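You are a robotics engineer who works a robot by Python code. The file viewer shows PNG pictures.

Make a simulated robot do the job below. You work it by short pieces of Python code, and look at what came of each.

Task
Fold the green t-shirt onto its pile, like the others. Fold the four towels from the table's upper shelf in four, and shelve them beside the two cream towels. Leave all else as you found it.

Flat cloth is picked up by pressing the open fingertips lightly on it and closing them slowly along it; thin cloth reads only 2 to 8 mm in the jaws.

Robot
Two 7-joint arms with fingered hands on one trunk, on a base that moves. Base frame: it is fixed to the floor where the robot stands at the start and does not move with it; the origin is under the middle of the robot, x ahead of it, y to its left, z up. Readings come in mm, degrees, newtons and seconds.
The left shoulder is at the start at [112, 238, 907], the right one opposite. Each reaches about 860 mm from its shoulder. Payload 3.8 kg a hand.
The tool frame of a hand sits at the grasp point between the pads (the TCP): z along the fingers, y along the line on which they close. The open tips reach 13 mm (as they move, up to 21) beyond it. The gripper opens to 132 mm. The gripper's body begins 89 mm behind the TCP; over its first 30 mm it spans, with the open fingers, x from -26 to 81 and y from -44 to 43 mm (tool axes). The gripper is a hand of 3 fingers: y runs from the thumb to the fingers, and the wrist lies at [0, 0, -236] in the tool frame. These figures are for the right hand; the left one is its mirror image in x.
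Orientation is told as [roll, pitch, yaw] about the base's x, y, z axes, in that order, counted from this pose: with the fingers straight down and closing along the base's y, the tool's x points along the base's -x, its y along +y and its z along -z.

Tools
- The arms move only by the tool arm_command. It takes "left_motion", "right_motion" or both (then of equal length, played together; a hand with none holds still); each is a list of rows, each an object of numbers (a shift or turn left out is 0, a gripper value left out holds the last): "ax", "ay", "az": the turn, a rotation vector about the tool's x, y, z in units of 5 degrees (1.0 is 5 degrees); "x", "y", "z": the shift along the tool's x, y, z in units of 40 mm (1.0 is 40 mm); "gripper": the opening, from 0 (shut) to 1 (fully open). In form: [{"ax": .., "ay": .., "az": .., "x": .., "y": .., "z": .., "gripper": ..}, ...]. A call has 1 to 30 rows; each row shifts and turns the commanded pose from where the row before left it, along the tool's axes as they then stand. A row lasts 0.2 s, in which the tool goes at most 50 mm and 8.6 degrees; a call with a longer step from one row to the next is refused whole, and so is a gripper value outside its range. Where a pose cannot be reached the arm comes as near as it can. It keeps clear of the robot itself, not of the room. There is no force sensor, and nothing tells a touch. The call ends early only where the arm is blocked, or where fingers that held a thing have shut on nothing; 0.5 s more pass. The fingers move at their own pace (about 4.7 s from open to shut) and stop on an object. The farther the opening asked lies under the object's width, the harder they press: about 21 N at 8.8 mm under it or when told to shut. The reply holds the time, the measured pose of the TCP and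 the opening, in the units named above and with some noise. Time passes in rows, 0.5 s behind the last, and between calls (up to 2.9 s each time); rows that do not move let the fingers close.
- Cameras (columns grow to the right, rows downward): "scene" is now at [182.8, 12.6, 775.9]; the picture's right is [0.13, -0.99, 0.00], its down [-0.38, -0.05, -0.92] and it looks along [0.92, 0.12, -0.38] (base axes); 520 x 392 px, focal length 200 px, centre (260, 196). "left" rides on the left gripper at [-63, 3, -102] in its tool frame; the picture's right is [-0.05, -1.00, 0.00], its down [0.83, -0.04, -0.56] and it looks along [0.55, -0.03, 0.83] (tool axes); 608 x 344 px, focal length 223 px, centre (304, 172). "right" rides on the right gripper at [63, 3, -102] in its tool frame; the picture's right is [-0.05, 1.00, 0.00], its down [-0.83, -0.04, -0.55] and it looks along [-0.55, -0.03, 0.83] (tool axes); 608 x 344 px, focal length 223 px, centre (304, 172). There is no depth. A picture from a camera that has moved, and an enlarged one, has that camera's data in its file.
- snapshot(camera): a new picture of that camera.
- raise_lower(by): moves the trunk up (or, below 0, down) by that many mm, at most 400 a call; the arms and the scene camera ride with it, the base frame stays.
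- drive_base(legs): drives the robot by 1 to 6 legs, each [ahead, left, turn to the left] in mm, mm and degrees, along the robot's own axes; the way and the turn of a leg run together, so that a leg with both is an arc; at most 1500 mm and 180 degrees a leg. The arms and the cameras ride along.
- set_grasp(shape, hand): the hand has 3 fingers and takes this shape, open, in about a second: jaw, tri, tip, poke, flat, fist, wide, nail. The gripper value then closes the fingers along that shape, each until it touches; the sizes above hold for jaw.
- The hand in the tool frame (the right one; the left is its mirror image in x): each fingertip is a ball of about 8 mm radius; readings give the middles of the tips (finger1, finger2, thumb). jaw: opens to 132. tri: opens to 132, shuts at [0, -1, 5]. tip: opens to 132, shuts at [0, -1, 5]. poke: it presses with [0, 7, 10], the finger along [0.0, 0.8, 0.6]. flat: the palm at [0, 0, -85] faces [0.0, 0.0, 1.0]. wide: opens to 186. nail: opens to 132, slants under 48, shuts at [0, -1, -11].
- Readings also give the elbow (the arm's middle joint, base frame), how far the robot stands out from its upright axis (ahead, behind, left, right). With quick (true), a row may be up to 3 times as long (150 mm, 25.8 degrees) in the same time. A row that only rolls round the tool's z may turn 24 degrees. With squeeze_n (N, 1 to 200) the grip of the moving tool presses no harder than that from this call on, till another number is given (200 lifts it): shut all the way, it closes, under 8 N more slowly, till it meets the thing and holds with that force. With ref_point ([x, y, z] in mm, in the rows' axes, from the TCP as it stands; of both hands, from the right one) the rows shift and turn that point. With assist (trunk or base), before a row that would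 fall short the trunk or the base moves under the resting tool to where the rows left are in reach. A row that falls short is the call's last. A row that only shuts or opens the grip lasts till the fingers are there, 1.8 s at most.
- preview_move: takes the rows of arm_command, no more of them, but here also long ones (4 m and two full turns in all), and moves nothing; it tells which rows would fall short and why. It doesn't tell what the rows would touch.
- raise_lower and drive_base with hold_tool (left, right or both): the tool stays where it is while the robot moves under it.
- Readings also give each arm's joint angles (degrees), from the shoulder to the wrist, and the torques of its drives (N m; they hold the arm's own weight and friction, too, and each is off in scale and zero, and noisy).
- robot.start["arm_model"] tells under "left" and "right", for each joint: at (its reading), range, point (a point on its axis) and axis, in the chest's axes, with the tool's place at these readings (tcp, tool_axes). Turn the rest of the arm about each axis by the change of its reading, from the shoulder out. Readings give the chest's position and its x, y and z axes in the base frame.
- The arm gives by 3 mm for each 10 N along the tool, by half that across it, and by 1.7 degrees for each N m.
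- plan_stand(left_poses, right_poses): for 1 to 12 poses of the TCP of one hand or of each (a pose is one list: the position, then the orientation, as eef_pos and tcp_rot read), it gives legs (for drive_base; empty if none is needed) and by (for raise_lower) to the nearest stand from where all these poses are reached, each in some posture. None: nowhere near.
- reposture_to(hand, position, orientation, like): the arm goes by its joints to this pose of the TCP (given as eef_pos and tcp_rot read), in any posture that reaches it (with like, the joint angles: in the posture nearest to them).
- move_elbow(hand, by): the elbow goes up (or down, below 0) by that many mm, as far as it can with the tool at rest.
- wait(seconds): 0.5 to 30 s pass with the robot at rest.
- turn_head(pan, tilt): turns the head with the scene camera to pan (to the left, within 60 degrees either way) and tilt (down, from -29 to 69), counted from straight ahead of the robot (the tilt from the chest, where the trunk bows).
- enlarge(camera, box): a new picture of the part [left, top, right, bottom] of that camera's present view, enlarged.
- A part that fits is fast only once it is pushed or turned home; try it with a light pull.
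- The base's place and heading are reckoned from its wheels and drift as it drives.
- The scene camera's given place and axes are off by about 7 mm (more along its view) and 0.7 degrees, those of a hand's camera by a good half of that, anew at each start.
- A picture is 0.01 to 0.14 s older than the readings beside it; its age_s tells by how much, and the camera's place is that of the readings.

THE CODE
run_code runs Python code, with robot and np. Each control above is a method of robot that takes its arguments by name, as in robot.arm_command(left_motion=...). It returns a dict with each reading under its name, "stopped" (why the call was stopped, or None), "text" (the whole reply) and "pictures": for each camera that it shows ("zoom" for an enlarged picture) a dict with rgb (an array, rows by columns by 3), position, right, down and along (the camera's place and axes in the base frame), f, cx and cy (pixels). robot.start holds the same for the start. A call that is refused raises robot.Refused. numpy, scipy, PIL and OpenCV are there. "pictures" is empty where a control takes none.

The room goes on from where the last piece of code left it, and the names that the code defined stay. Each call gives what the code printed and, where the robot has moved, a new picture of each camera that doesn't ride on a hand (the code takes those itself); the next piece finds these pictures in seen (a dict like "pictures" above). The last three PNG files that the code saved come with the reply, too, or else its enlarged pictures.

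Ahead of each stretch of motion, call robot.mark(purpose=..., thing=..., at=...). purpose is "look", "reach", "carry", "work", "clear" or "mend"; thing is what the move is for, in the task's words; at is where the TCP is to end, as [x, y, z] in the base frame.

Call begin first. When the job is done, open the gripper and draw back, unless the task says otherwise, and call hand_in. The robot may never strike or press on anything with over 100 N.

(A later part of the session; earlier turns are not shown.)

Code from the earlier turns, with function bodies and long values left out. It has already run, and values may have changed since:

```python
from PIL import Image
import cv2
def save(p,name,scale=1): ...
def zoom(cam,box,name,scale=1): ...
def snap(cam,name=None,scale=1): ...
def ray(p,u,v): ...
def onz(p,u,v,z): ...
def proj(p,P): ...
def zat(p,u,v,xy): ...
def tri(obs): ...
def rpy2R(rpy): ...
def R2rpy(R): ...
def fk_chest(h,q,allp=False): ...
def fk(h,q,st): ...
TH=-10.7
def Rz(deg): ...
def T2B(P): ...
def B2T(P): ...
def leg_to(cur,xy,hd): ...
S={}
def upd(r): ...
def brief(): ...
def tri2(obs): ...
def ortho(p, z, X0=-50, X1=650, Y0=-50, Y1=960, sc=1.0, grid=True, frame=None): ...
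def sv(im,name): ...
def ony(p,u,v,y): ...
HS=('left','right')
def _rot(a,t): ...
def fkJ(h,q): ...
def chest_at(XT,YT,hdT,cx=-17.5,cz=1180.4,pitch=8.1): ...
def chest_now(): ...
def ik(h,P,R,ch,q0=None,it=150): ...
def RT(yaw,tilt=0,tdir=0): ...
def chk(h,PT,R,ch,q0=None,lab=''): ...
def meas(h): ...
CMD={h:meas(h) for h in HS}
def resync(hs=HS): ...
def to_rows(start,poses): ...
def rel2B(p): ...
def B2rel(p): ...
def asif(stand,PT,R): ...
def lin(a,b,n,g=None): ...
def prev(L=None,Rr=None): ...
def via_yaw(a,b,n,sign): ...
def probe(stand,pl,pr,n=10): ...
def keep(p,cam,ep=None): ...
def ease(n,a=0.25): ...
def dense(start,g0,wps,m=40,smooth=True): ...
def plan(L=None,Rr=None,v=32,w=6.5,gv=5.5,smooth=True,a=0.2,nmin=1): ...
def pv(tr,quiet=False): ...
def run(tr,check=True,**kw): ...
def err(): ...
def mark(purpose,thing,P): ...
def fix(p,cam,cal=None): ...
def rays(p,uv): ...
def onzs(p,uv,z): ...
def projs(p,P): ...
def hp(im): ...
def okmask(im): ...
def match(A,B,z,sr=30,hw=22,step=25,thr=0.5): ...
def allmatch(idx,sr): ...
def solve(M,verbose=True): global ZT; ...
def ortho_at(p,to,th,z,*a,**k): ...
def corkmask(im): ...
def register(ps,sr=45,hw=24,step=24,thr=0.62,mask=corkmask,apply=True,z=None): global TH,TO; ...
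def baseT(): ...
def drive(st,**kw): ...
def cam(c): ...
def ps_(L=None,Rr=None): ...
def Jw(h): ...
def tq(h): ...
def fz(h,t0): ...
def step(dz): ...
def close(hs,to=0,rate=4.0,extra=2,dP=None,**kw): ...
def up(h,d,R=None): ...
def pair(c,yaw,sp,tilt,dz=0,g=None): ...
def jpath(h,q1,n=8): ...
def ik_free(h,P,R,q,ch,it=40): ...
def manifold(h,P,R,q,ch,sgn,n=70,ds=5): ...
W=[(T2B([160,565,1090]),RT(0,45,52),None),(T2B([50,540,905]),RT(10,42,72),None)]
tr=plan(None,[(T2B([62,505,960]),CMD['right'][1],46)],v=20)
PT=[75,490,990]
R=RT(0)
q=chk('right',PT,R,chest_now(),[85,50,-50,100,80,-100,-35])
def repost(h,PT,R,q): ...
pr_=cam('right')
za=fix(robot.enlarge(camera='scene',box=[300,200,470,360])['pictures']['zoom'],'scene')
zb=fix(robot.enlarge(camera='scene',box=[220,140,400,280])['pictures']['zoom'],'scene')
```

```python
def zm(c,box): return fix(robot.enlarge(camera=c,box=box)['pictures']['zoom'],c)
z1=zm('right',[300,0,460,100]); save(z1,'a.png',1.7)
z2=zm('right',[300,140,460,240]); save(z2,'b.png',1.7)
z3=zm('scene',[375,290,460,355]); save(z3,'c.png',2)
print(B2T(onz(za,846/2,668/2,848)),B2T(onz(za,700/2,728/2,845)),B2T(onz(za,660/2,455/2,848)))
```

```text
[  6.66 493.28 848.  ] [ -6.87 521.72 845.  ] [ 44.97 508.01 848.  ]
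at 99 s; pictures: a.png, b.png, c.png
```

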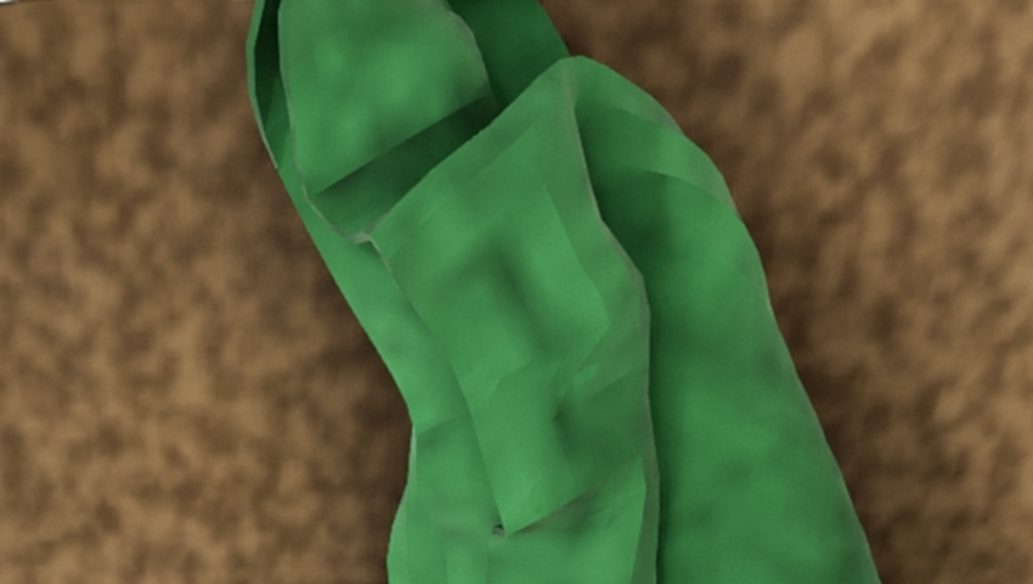

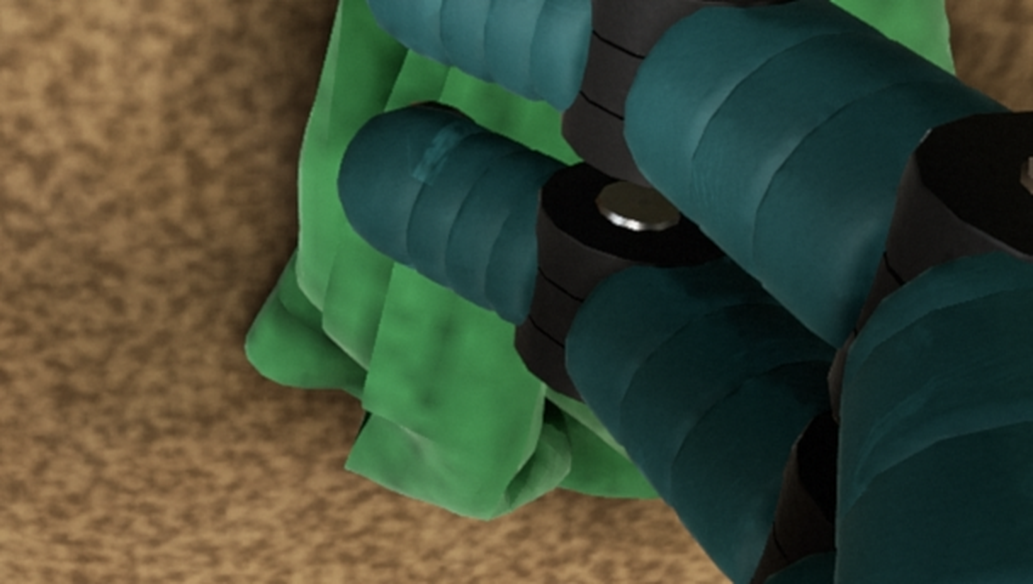

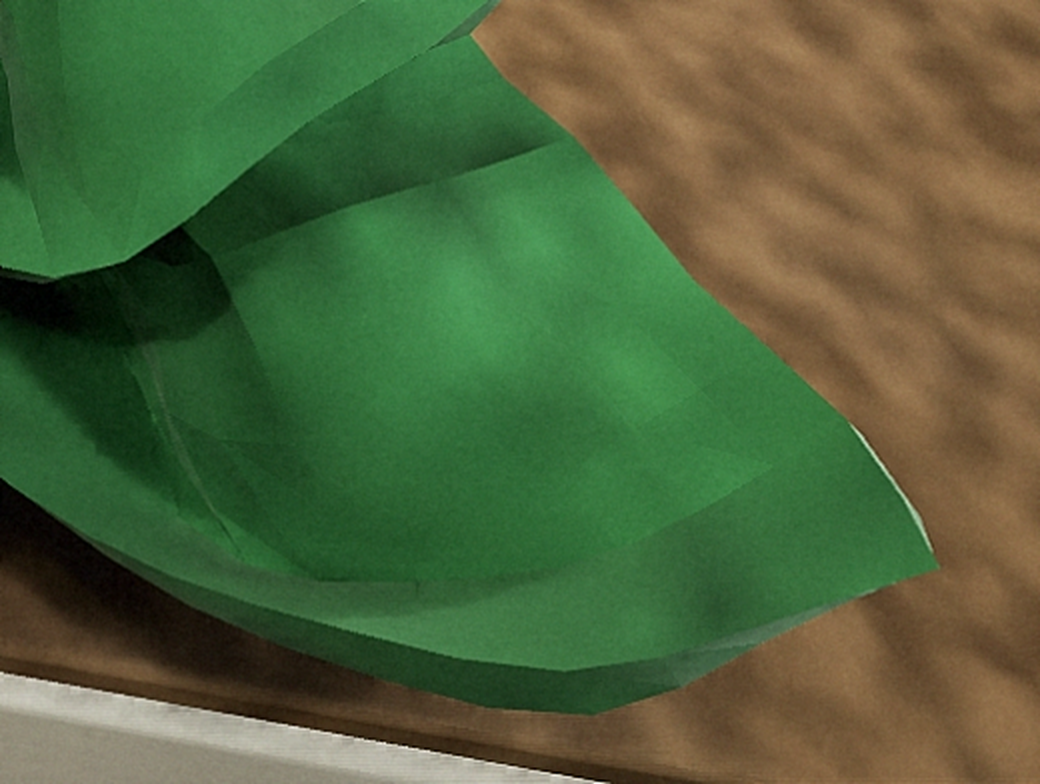

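```python
for z in(850,870,890): print(z,B2T(onz(z2,345/1.7,465/1.7,z)),B2T(onz(z2,250/1.7,345/1.7,z)),B2T(onz(z2,487/1.7,517/1.7,z)))
print(tri2([(z2,487/1.7,517/1.7),(zb,685/2,167/2)]),tri2([(z2,345/1.7,465/1.7),(zb,790/2,243/2)]))
mark('mend','green t-shirt',T2B([20,505,930]))
tr=plan([(T2B([20,720,1000]),RT(3),46),(T2B([15,508,935]),RT(0),46)],[(T2B([170,520,975]),RT(0),46),(T2B([225,545,950]),RT(0),46)],v=35)
if pv(tr):
    r=run(tr); err()
    pl=cam('left'); pr2=cam('right'); save(pl,'a.png',1.7); save(pr2,'b.png',1.7); snap('scene','c.png',2)
```

```text
850 [266.29 546.1  850.  ] [223.31 519.92 850.  ] [288.09 586.2  850.  ]
870 [245.57 541.48 870.  ] [206.05 517.4  870.  ] [265.61 578.33 870.  ]
890 [224.84 536.85 890.  ] [188.79 514.89 890.  ] [243.12 570.47 890.  ]
(array([234.13, 567.03, 897.17]), [array([-1.4, -1.7]), array([-0.6, -1.1])]) (array([227.9 , 535.44, 881.18]), [array([ -7.9, -10.8]), array([-4.1, -7.1])])
preview 15 rows ok
left T [ 14.6 508.1 933.9] meas-cmd [-0.4  0.1 -1.1] [ 0.2 -0.1 -0.2] w 45.2 q [ 136.    6. -110.   93.  129.  -49.  170.]
right T [224.7 545.1 949.4] meas-cmd [-0.3  0.1 -0.6] [-0.2  0.1  0. ] w 43.5 q [ 87.  50. -70.  89.  89. -90. -23.]
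at 102 s; pictures: scene, a.png, b.png, c.png
```

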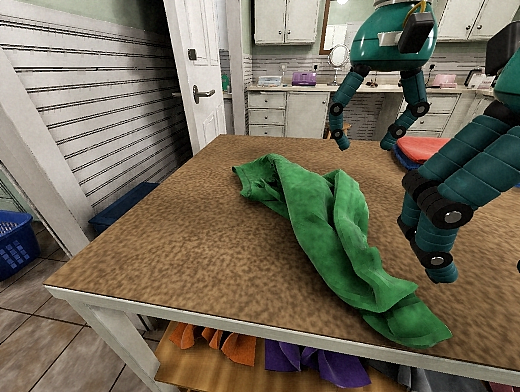

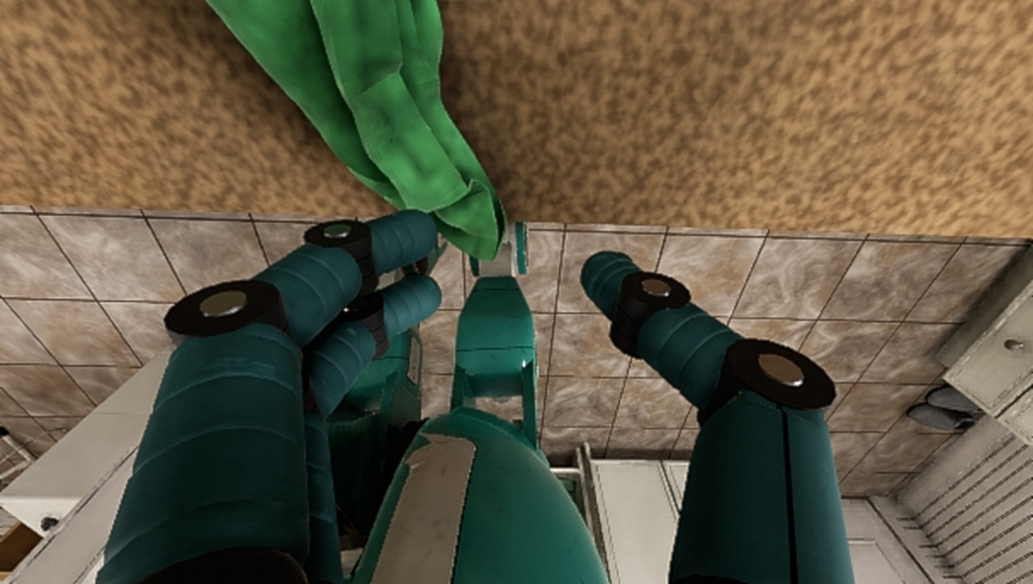

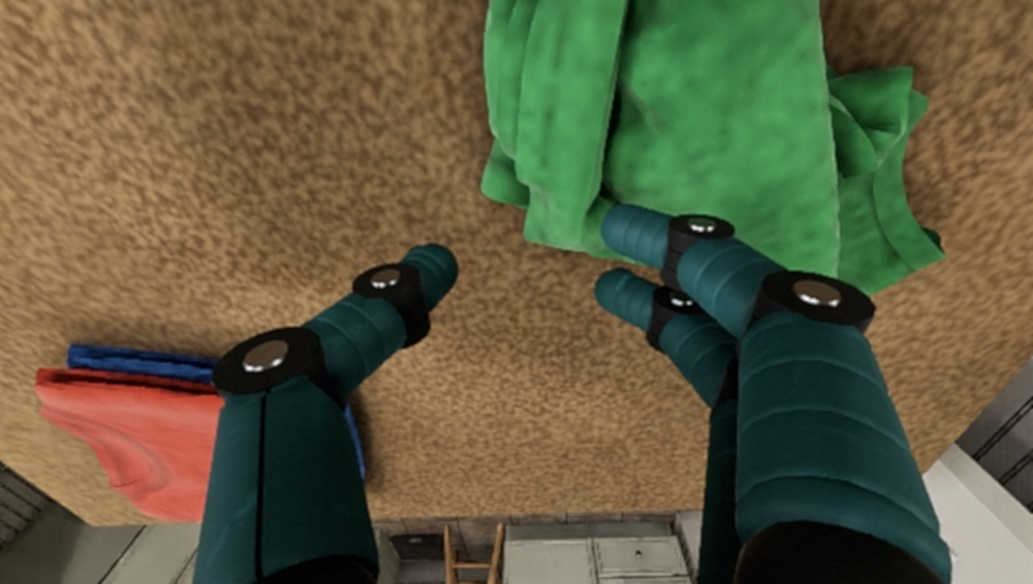

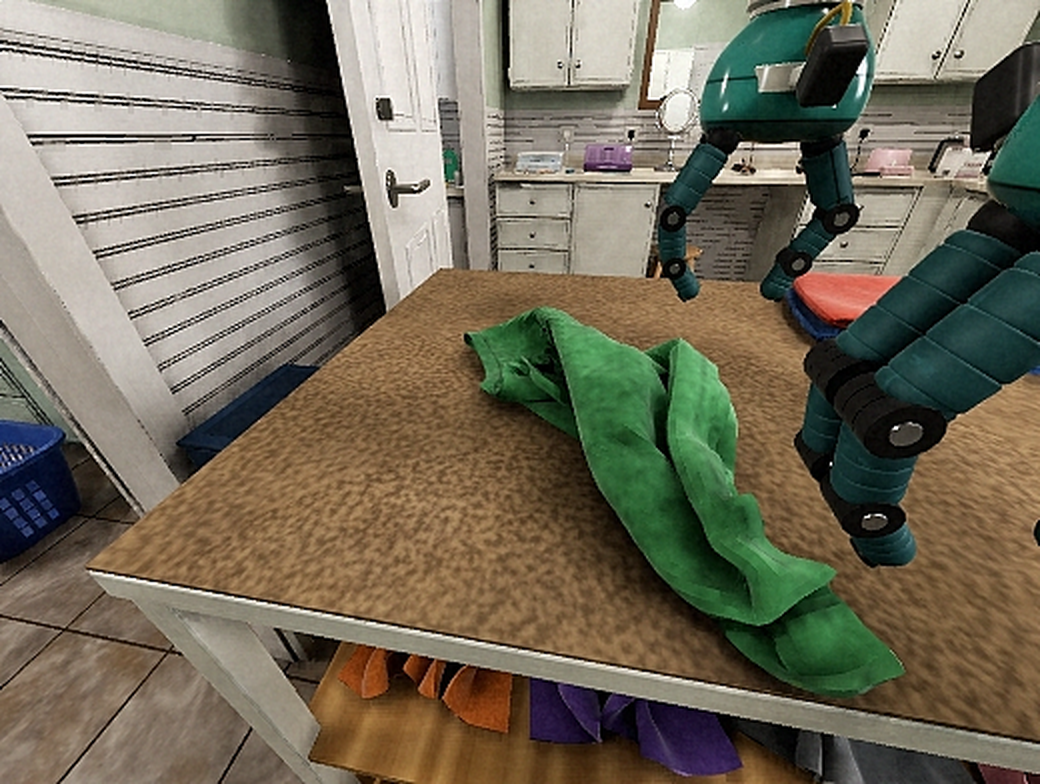

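```python
zl1=zm('left',[220,75,350,165]); save(zl1,'a.png',1.7)
zr1=zm('right',[270,70,400,165]); save(zr1,'b.png',1.7)
print('near corner',tri2([(pl,489/1.7,261/1.7),(z3,938/2,566/2)]))
print('far corner',tri2([(pr2,523/1.7,241/1.7),(z2,345/1.7,465/1.7)]))
print('far bulge',tri2([(pr2,482/1.7,190/1.7),(z2,247/1.7,350/1.7)]))
zs1=zm('scene',[310,155,385,215]); save(zs1,'c.png',2)
```

```text
near corner (array([-12.92, 519.62, 882.6 ]), [array([0.2, 0.2]), array([-2.6, -1.2])])
far corner (array([251.46, 541.93, 864.84]), [array([ 0.8, -0.5]), array([-1.8,  1. ])])
far bulge (array([227.37, 519.29, 847.37]), [array([ 0.3, -0.2]), array([-0.6,  0.3])])
at 102 s; pictures: a.png, b.png, c.png
```

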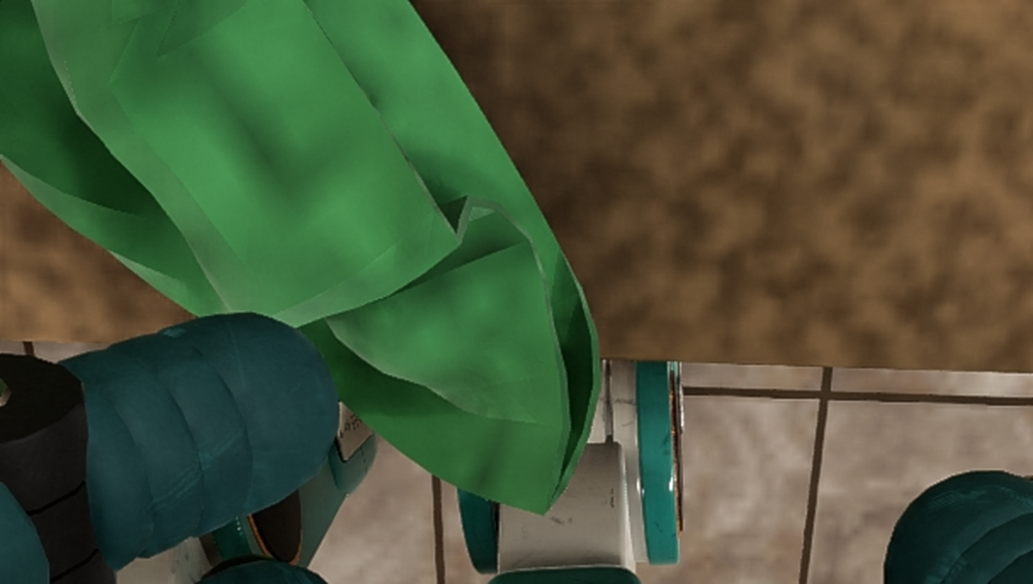

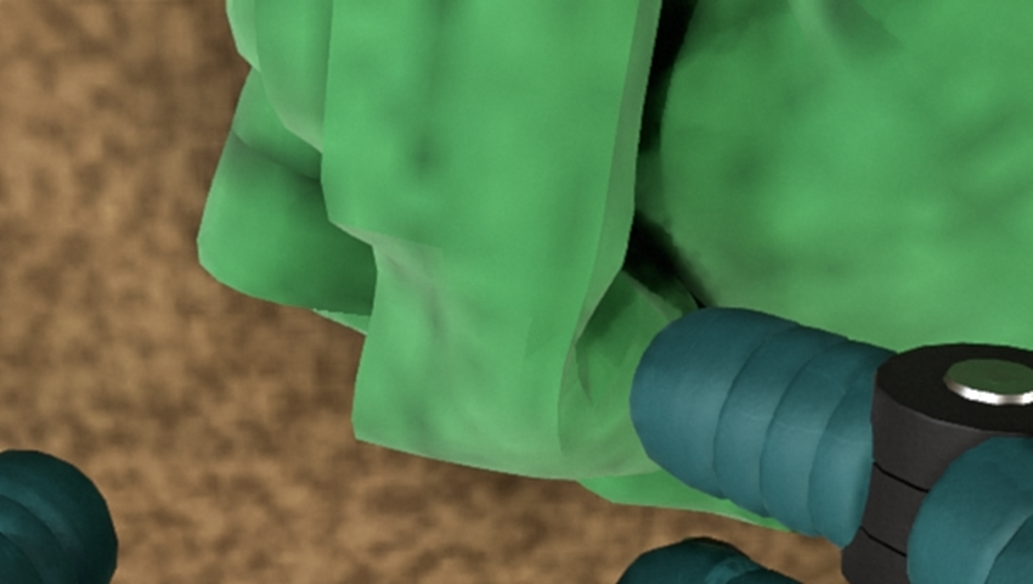

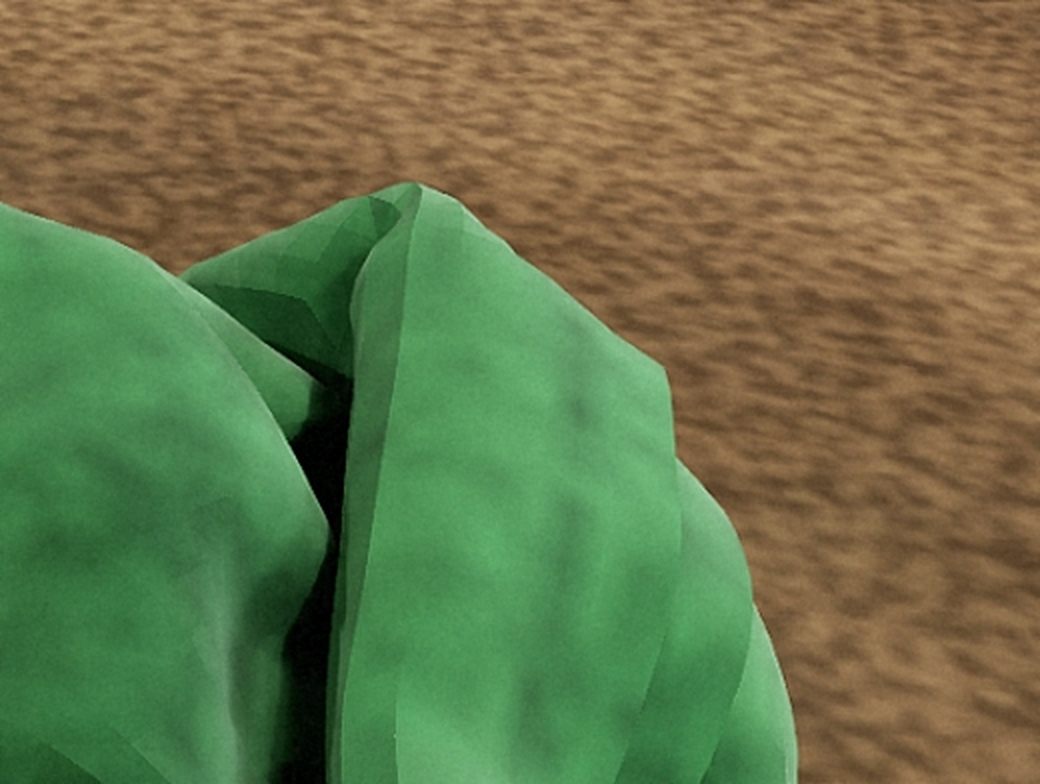

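```python
def epi(pa,uv,pb,name,zs,scale=2):
    im=np.array(Image.fromarray(np.asarray(pb['rgb']).astype('uint8')).resize((int(pb['rgb'].shape[1]*scale),int(pb['rgb'].shape[0]*scale)),Image.LANCZOS))
    cols=[(255,0,0),(255,255,0),(0,200,255),(255,0,255),(255,255,255),(255,140,0)]
    for n,(u,v) in enumerate(uv):
        for z in zs:
            q=proj(pb,onz(pa,u,v,z))*scale
            if np.all(np.abs(q)<5000):
                cv2.circle(im,(int(q[0]),int(q[1])),3,cols[n%6],-1); cv2.putText(im,str(z),(int(q[0])+4,int(q[1])),0,0.4,cols[n%6],1)
    sv(im,name)
pts=np.array([(545,515),(530,240),(390,440),(330,322),(500,410),(458,243)])/1.7
epi(zl1,pts,z3,'a.png',range(840,905,10))
for u,v in pts: print([np.round(B2T(onz(zl1,u,v,z))[:2]) for z in (850,870,890)])
```

```text
[array([-32., 520.]), array([-21., 519.]), array([ -9., 518.])]
[array([  9., 523.]), array([ 16., 521.]), array([ 23., 520.])]
[array([-21., 542.]), array([-11., 539.]), array([ -0., 535.])]
[array([ -4., 549.]), array([  4., 545.]), array([ 13., 541.])]
[array([-16., 526.]), array([ -6., 525.]), array([  4., 523.])]
[array([  8., 532.]), array([ 15., 530.]), array([ 22., 528.])]
at 102 s; pictures: a.png
```

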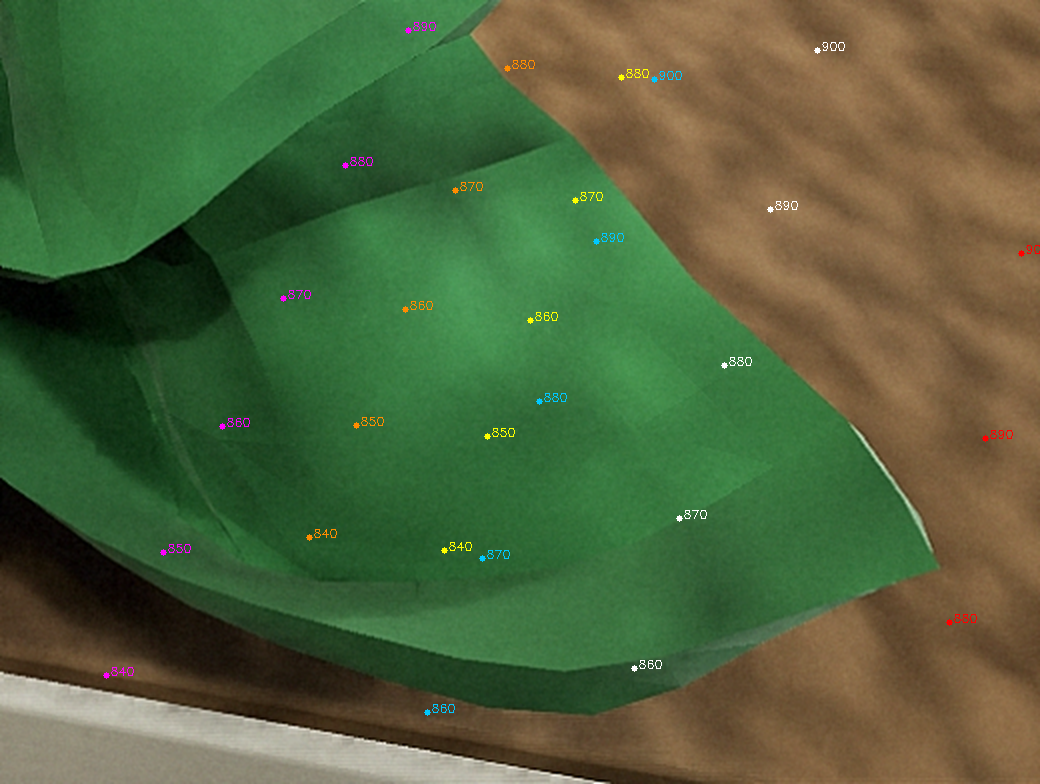

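```python
mark('mend','green t-shirt',T2B([-2,526,870]))
tr=plan([(T2B([-2,525,905]),RT(-12),36),(T2B([-2,525,870]),RT(-12),36)],[(T2B([236,551,915]),RT(0),46),(T2B([236,551,868]),RT(0),46)],v=14)
if pv(tr):
    r=run(tr); err()
    save(zm('left',[200,70,420,210]),'a.png',1.7); save(zm('right',[200,70,420,210]),'b.png',1.7); save(zm('scene',[300,130,520,380]),'c.png',2)
```

```text
preview 7 rows ok
left T [ -2.8 526.2 868.8] meas-cmd [-0.8  1.2 -1.2] [ 0.3 -0.1  0. ] w 35.4 q [ 130.    3. -115.   97.  120.  -41.  166.]
right T [235.2 550.9 867.2] meas-cmd [-0.8 -0.1 -0.8] [-0.1  0.1  0.1] w 43.5 q [ 81.  45. -73.  82.  84. -82. -26.]
at 104 s; pictures: scene, a.png, b.png, c.png
```

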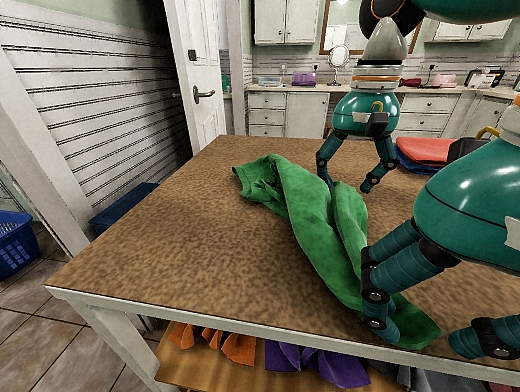

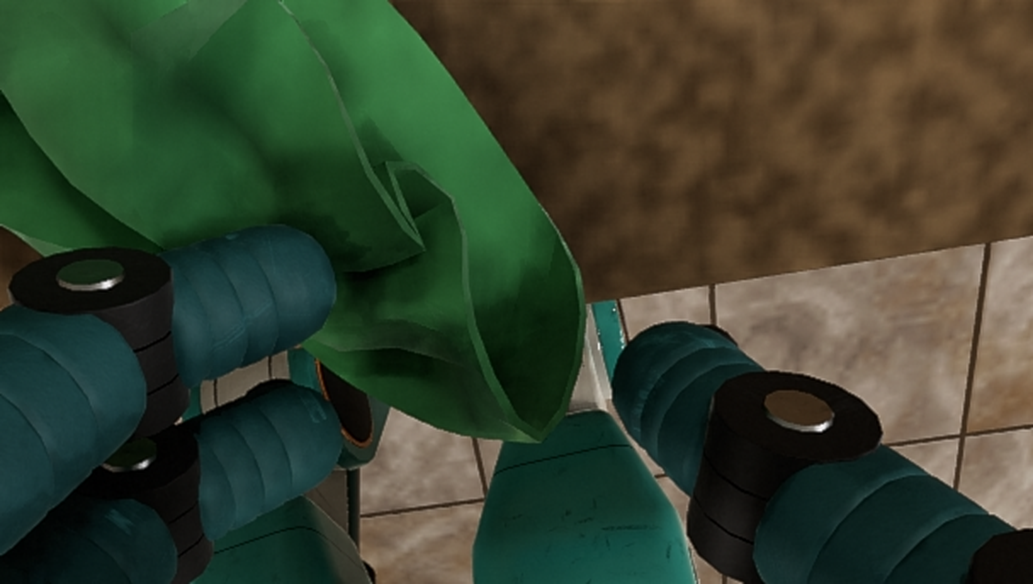

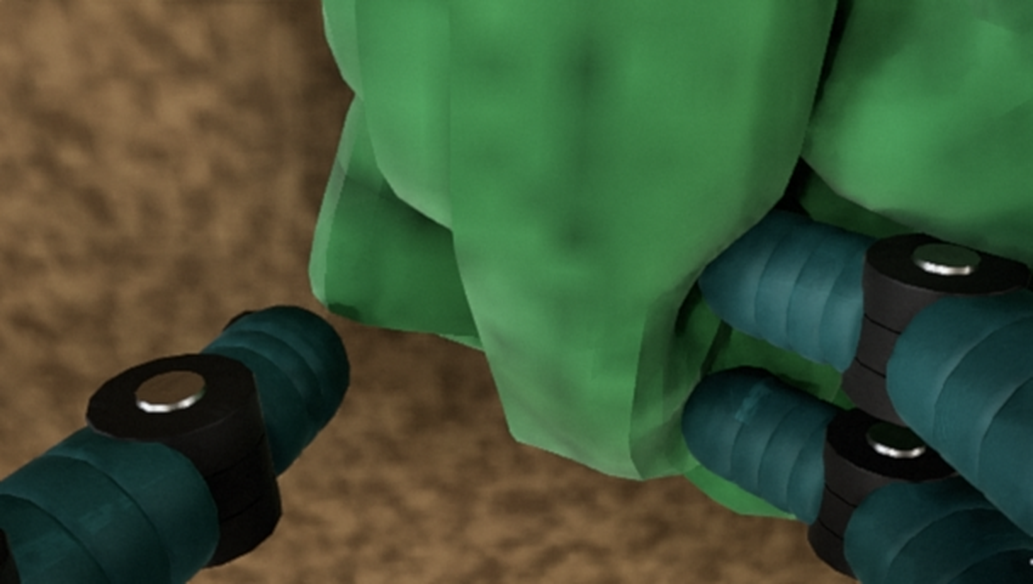

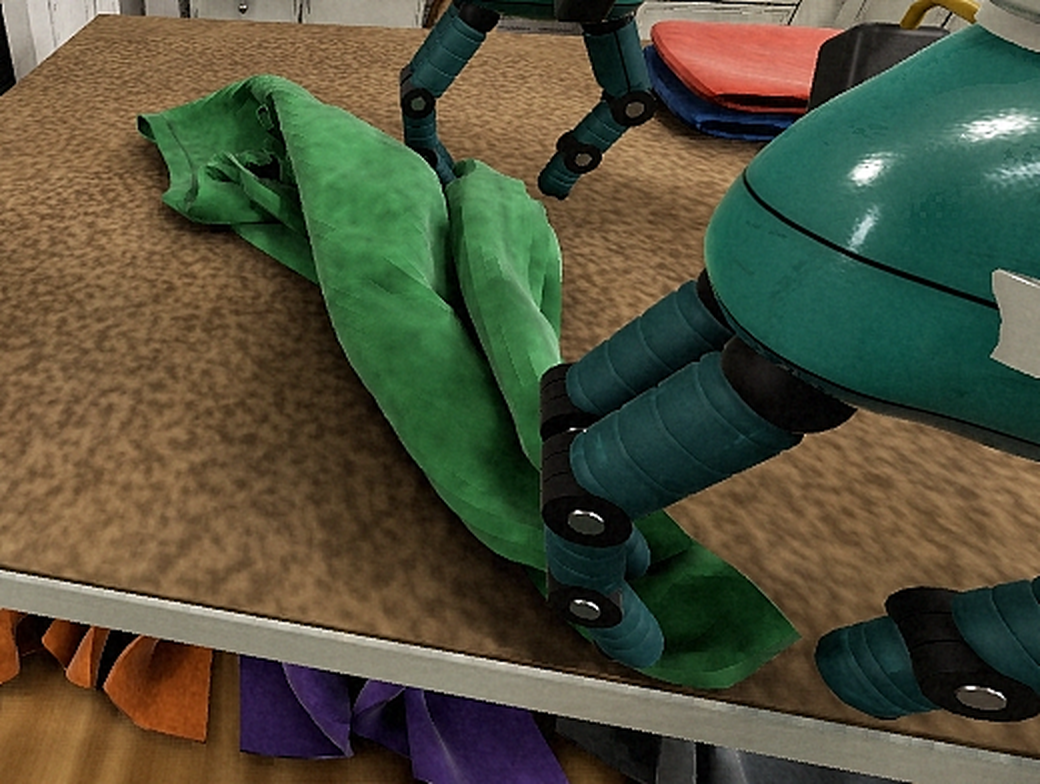

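```python
tr=plan([(T2B([3,525,866]),RT(-12),None)],[(T2B([233,551,866]),RT(0),None)],v=14); r=run(tr)
r=close(HS,dP={'right':Rz(TH)@np.array([0,9,0]),'left':Rz(TH)@np.array([0,1,0])}); err(); print(S['left_fingertips'],S['right_fingertips'])
save(zm('left',[200,70,420,210]),'a.png',1.7); save(zm('right',[200,70,420,210]),'b.png',1.7); save(zm('scene',[300,130,520,380]),'c.png',2)
```

```text
left T [  2.4 527.  864.8] meas-cmd [-0.6  1.  -1.2] [ 0.3 -0.1  0. ] w 3.7 q [ 130.    3. -115.   96.  120.  -42.  166.]
right T [232.1 558.6 865.4] meas-cmd [-0.9 -1.4 -0.6] [-0.1  0.1  0.1] w 6.5 q [ 81.  44. -73.  82.  84. -82. -25.]
[[-11.8, 5.6, 3.1], [11.5, 6.9, 2.8], [0.5, -4.3, 1.5]] [[12.2, 8.8, 4.1], [-12.4, 7.6, 2.9], [0.3, -7.0, 1.8]]
at 109 s; pictures: scene, a.png, b.png, c.png
```

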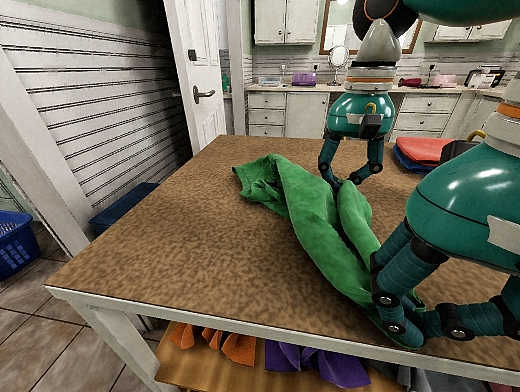

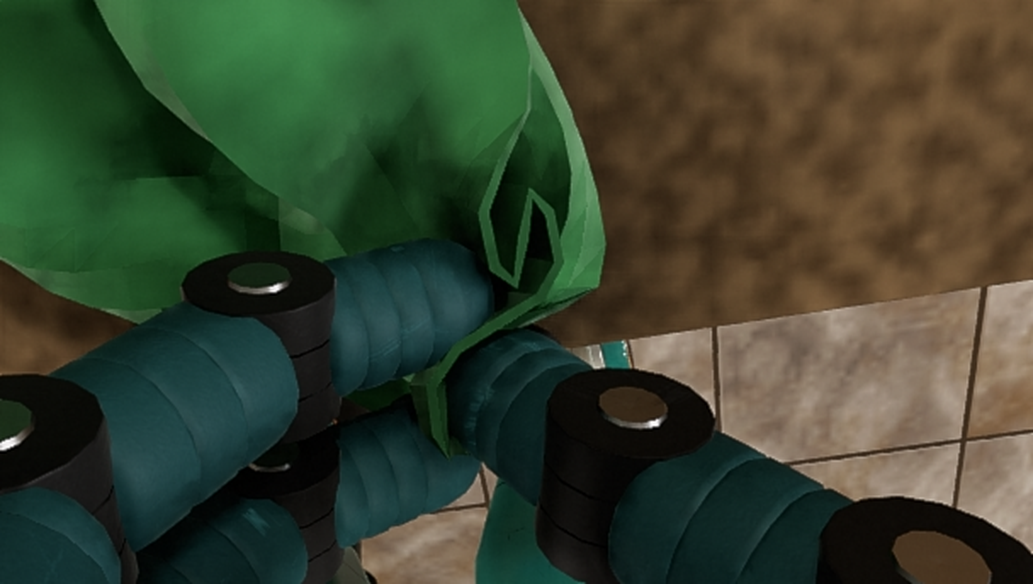

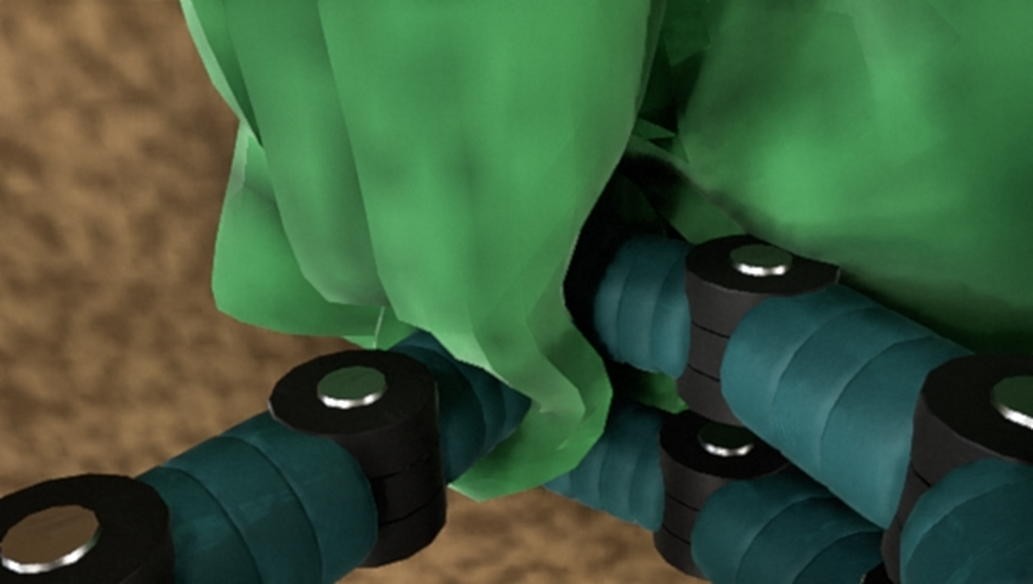

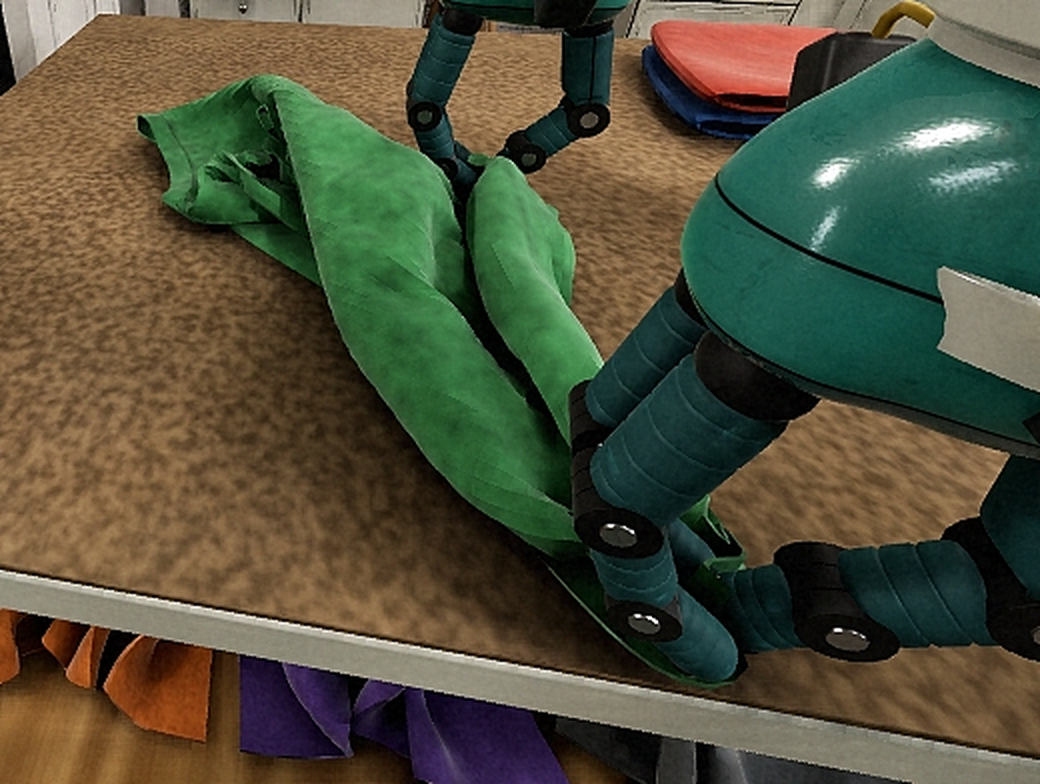

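```python
def pair2(c,yaw,sp,tilt,dyl=0,dyr=0,dz=0,g=None):
    u=np.array([np.cos(np.radians(yaw)),np.sin(np.radians(yaw)),0]); c=np.array(c,float)
    return (T2B(c-u*sp/2),RT(yaw+dyl,tilt,yaw+90),g),(T2B(c+u*sp/2+[0,0,dz]),RT(yaw+dyr,tilt,yaw+90),g)
W=[pair2([135,560,950],-8,238,3,-12,0),pair2([200,610,1080],-52,258,24,-6,0),pair2([250,630,1200],-90,270,45)]
tr=plan([w[0] for w in W],[w[1] for w in W],v=20,w=5)
if pv(tr):
    mark('mend','green t-shirt',W[-1][1][0])
    r=run(tr); err(); r=upd(robot.turn_head(pan=-8,tilt=8))
    snap('scene','a.png',2); snap('left','b.png',1.7); snap('right','c.png',1.7)
```

```text
preview 28 rows ok
left T [ 249.3  764.2 1200.9] meas-cmd [-0.7 -0.8  0.9] [ 0.4 -0.3  0. ] w 3.1 q [ 141.   52. -113.  101.   88.  -50.   71.]
right T [ 250.8  494.7 1199.3] meas-cmd [ 0.8 -0.3 -0.7] [ 0.   0.1 -0.2] w 5.8 q [100.  69. -58. 117.  69. -96.  77.]
at 117 s; pictures: scene, a.png, b.png, c.png
```

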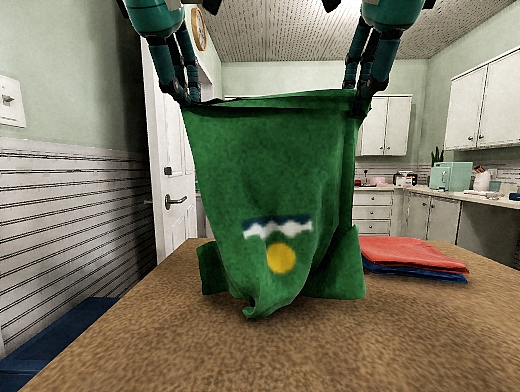

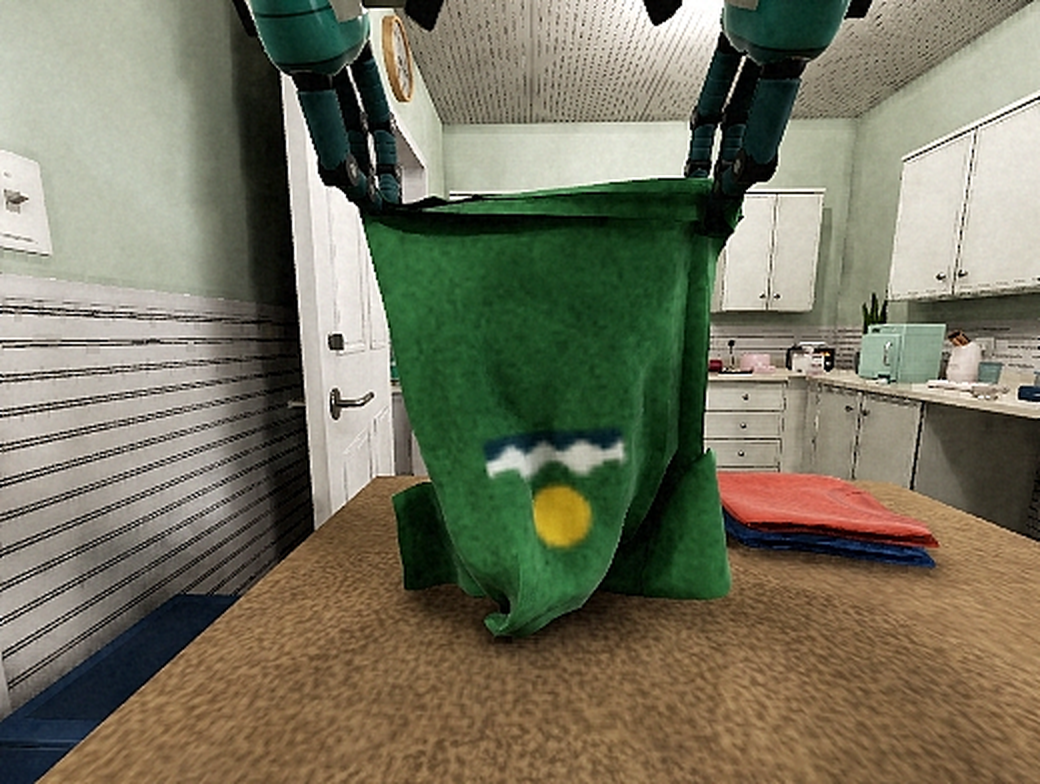

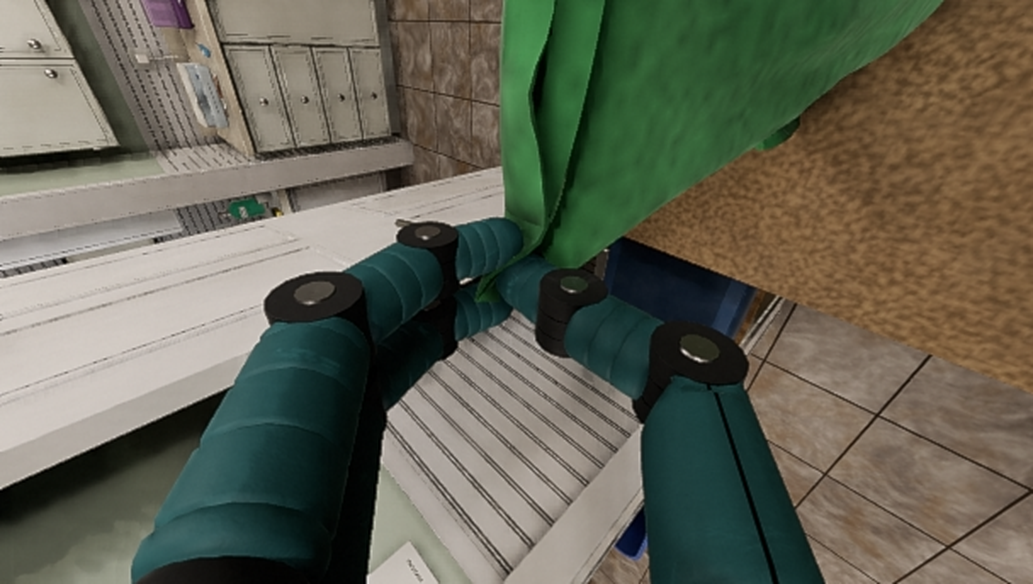

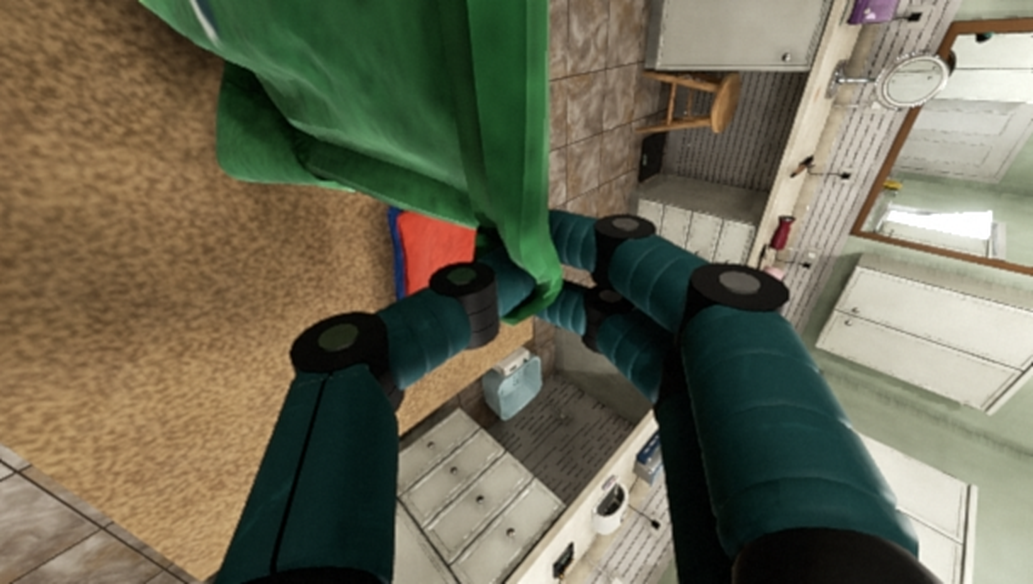

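```python
W=[pair2([290,635,1320],-90,274,60)]
tr=plan([w[0] for w in W],[w[1] for w in W],v=18,w=5)
if pv(tr):
    mark('work','green t-shirt',W[-1][1][0])
    r=run(tr); err()
    snap('scene','a.png',2); save(zm('left',[200,30,420,210]),'b.png',1.7); save(zm('right',[200,30,420,210]),'c.png',1.7)
    print(S['left_joint torques'],S['right_joint torques'])
```

```text
preview 8 rows ok
left T [ 289.   770.4 1320.7] meas-cmd [-1.  -1.6  0.7] [ 0.3 -0.3  0. ] w 3.1 q [ 146.   53. -111.   93.   83.  -48.   70.]
right T [ 291.5  497.9 1319.1] meas-cmd [ 1.5 -0.1 -0.9] [ 0.2  0.4 -0.2] w 5.8 q [109.  67. -57. 107.  60. -94.  69.]
[14.03, 1.99, 3.93, -4.61, -0.63, -0.04, 0.04] [12.83, 5.23, 8.63, -1.17, -0.9, 0.36, -0.05]
at 121 s; pictures: scene, a.png, b.png, c.png
```

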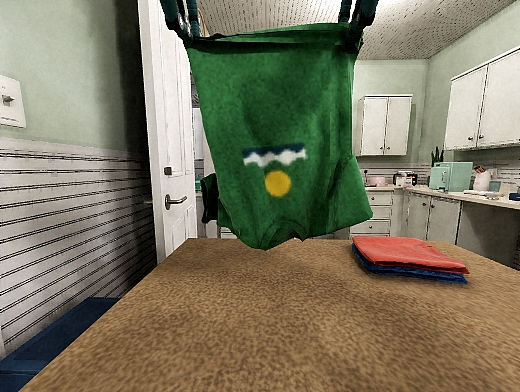

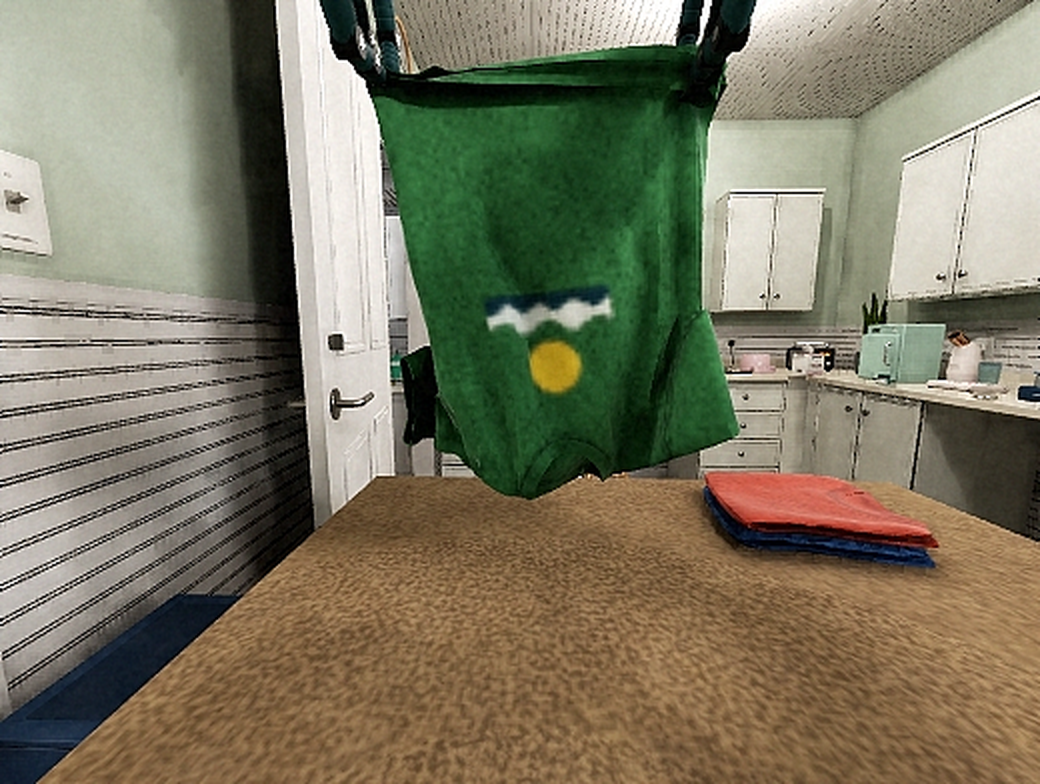

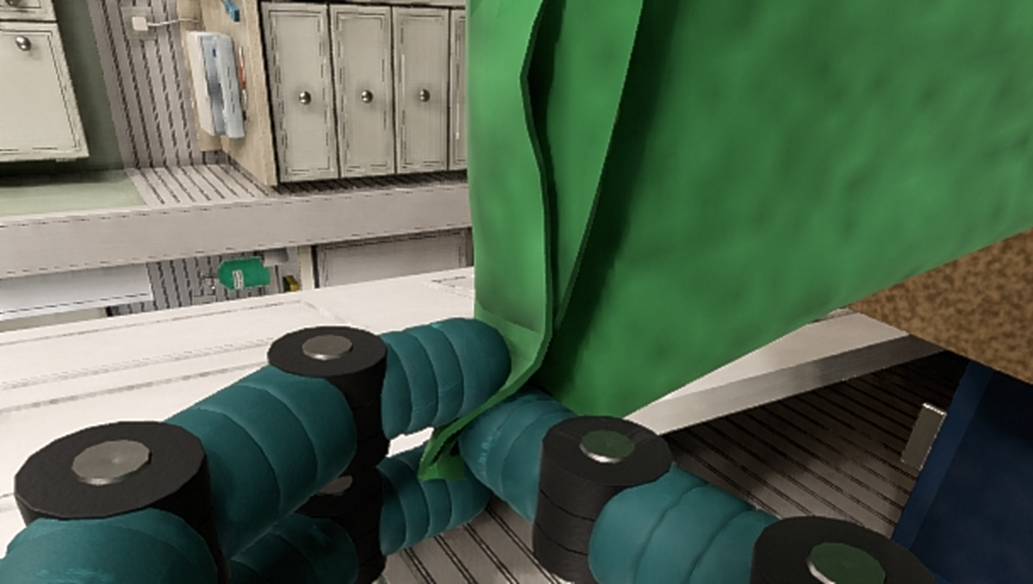

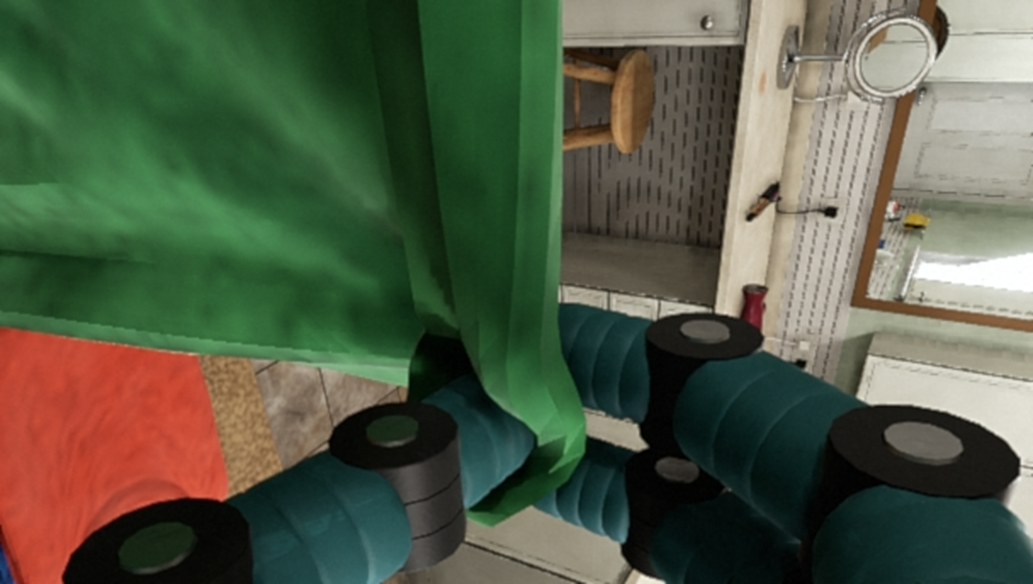

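```python
def onX(p,u,v,X):
    o,d=ray(p,u,v); oT=B2T(o); dT=Rz(-TH)@d; return oT+dT*(X-oT[0])/dT[0]
ps=cam('scene')
for nm,uv in dict(printL=(487,315),printR=(612,303),sun=(555,367),hemL=(375,95),hemR=(722,80),sideL=(425,345),sideR=(703,300),neckL=(525,498),neckR=(605,480),slR=(739,433),slR2=(708,311),slL=(405,440)).items():
    print(nm,np.round(onX(ps,uv[0]/2,uv[1]/2,300)))
save(zm('scene',[180,10,390,260]),'a.png',2)
```

```text
printL [ 300.  681. 1112.]
printR [ 300.  561. 1124.]
sun [ 300.  615. 1062.]
hemL [ 300.  783. 1310.]
hemR [ 300.  472. 1316.]
sideL [ 300.  743. 1083.]
sideR [ 300.  476. 1126.]
neckL [300. 643. 926.]
neckR [300. 562. 947.]
slR [300. 432. 998.]
slR2 [ 300.  470. 1116.]
slL [300. 767. 986.]
at 122 s; pictures: a.png
```

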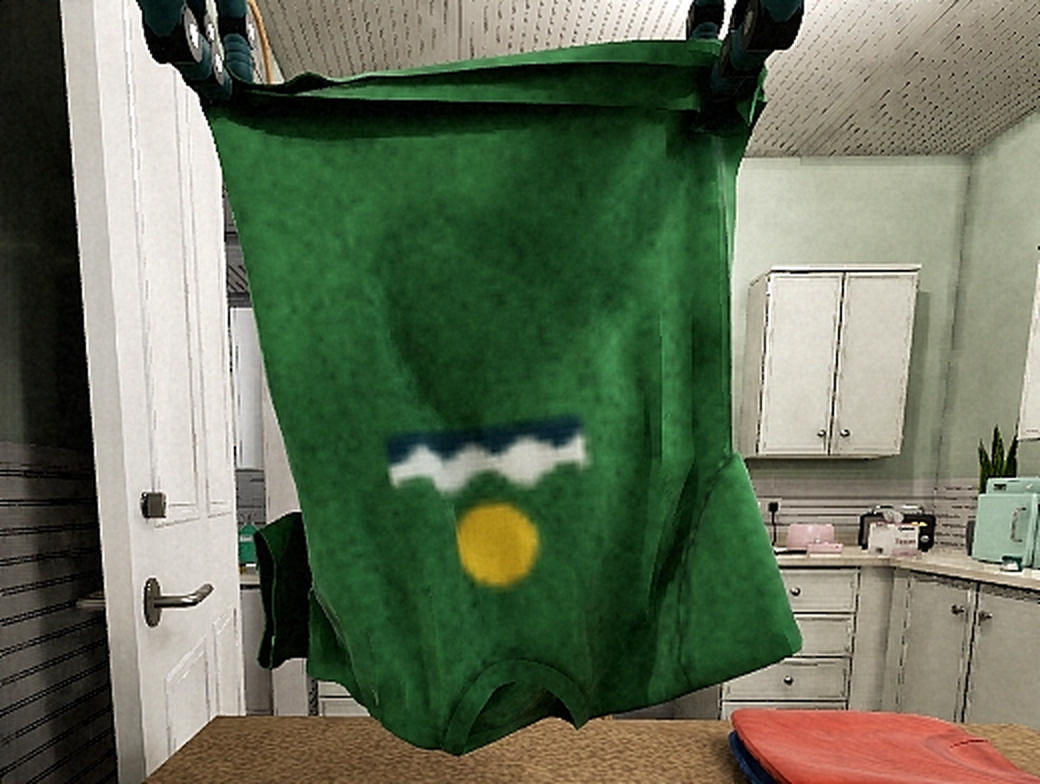

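```python
W=[pair2([385,665,1310],-90,284,65,dz=-25),pair2([385,665,1270],-90,284,62,dz=-25),pair2([335,663,1205],-90,284,55,dz=-25)]
tr=plan([w[0] for w in W],[w[1] for w in W],v=16,w=5)
if pv(tr):
    mark('work','green t-shirt',W[-1][1][0])
    r=run(tr); err()
    snap('scene','a.png',2); snap('left','b.png',1.7); snap('right','c.png',1.7)
```

```text
preview 17 rows ok
left T [ 334.4  803.6 1206.3] meas-cmd [-0.6 -1.4  1.3] [-0.1 -0.5 -0.2] w 3.1 q [ 134.   50. -116.   90.   76.  -40.   72.]
right T [ 336.6  521.5 1179. ] meas-cmd [ 1.6  0.5 -1. ] [ 0.1  0.3 -0.1] w 5.4 q [ 97.  62. -64. 106.  51. -86.  76.]
at 127 s; pictures: scene, a.png, b.png, c.png
```

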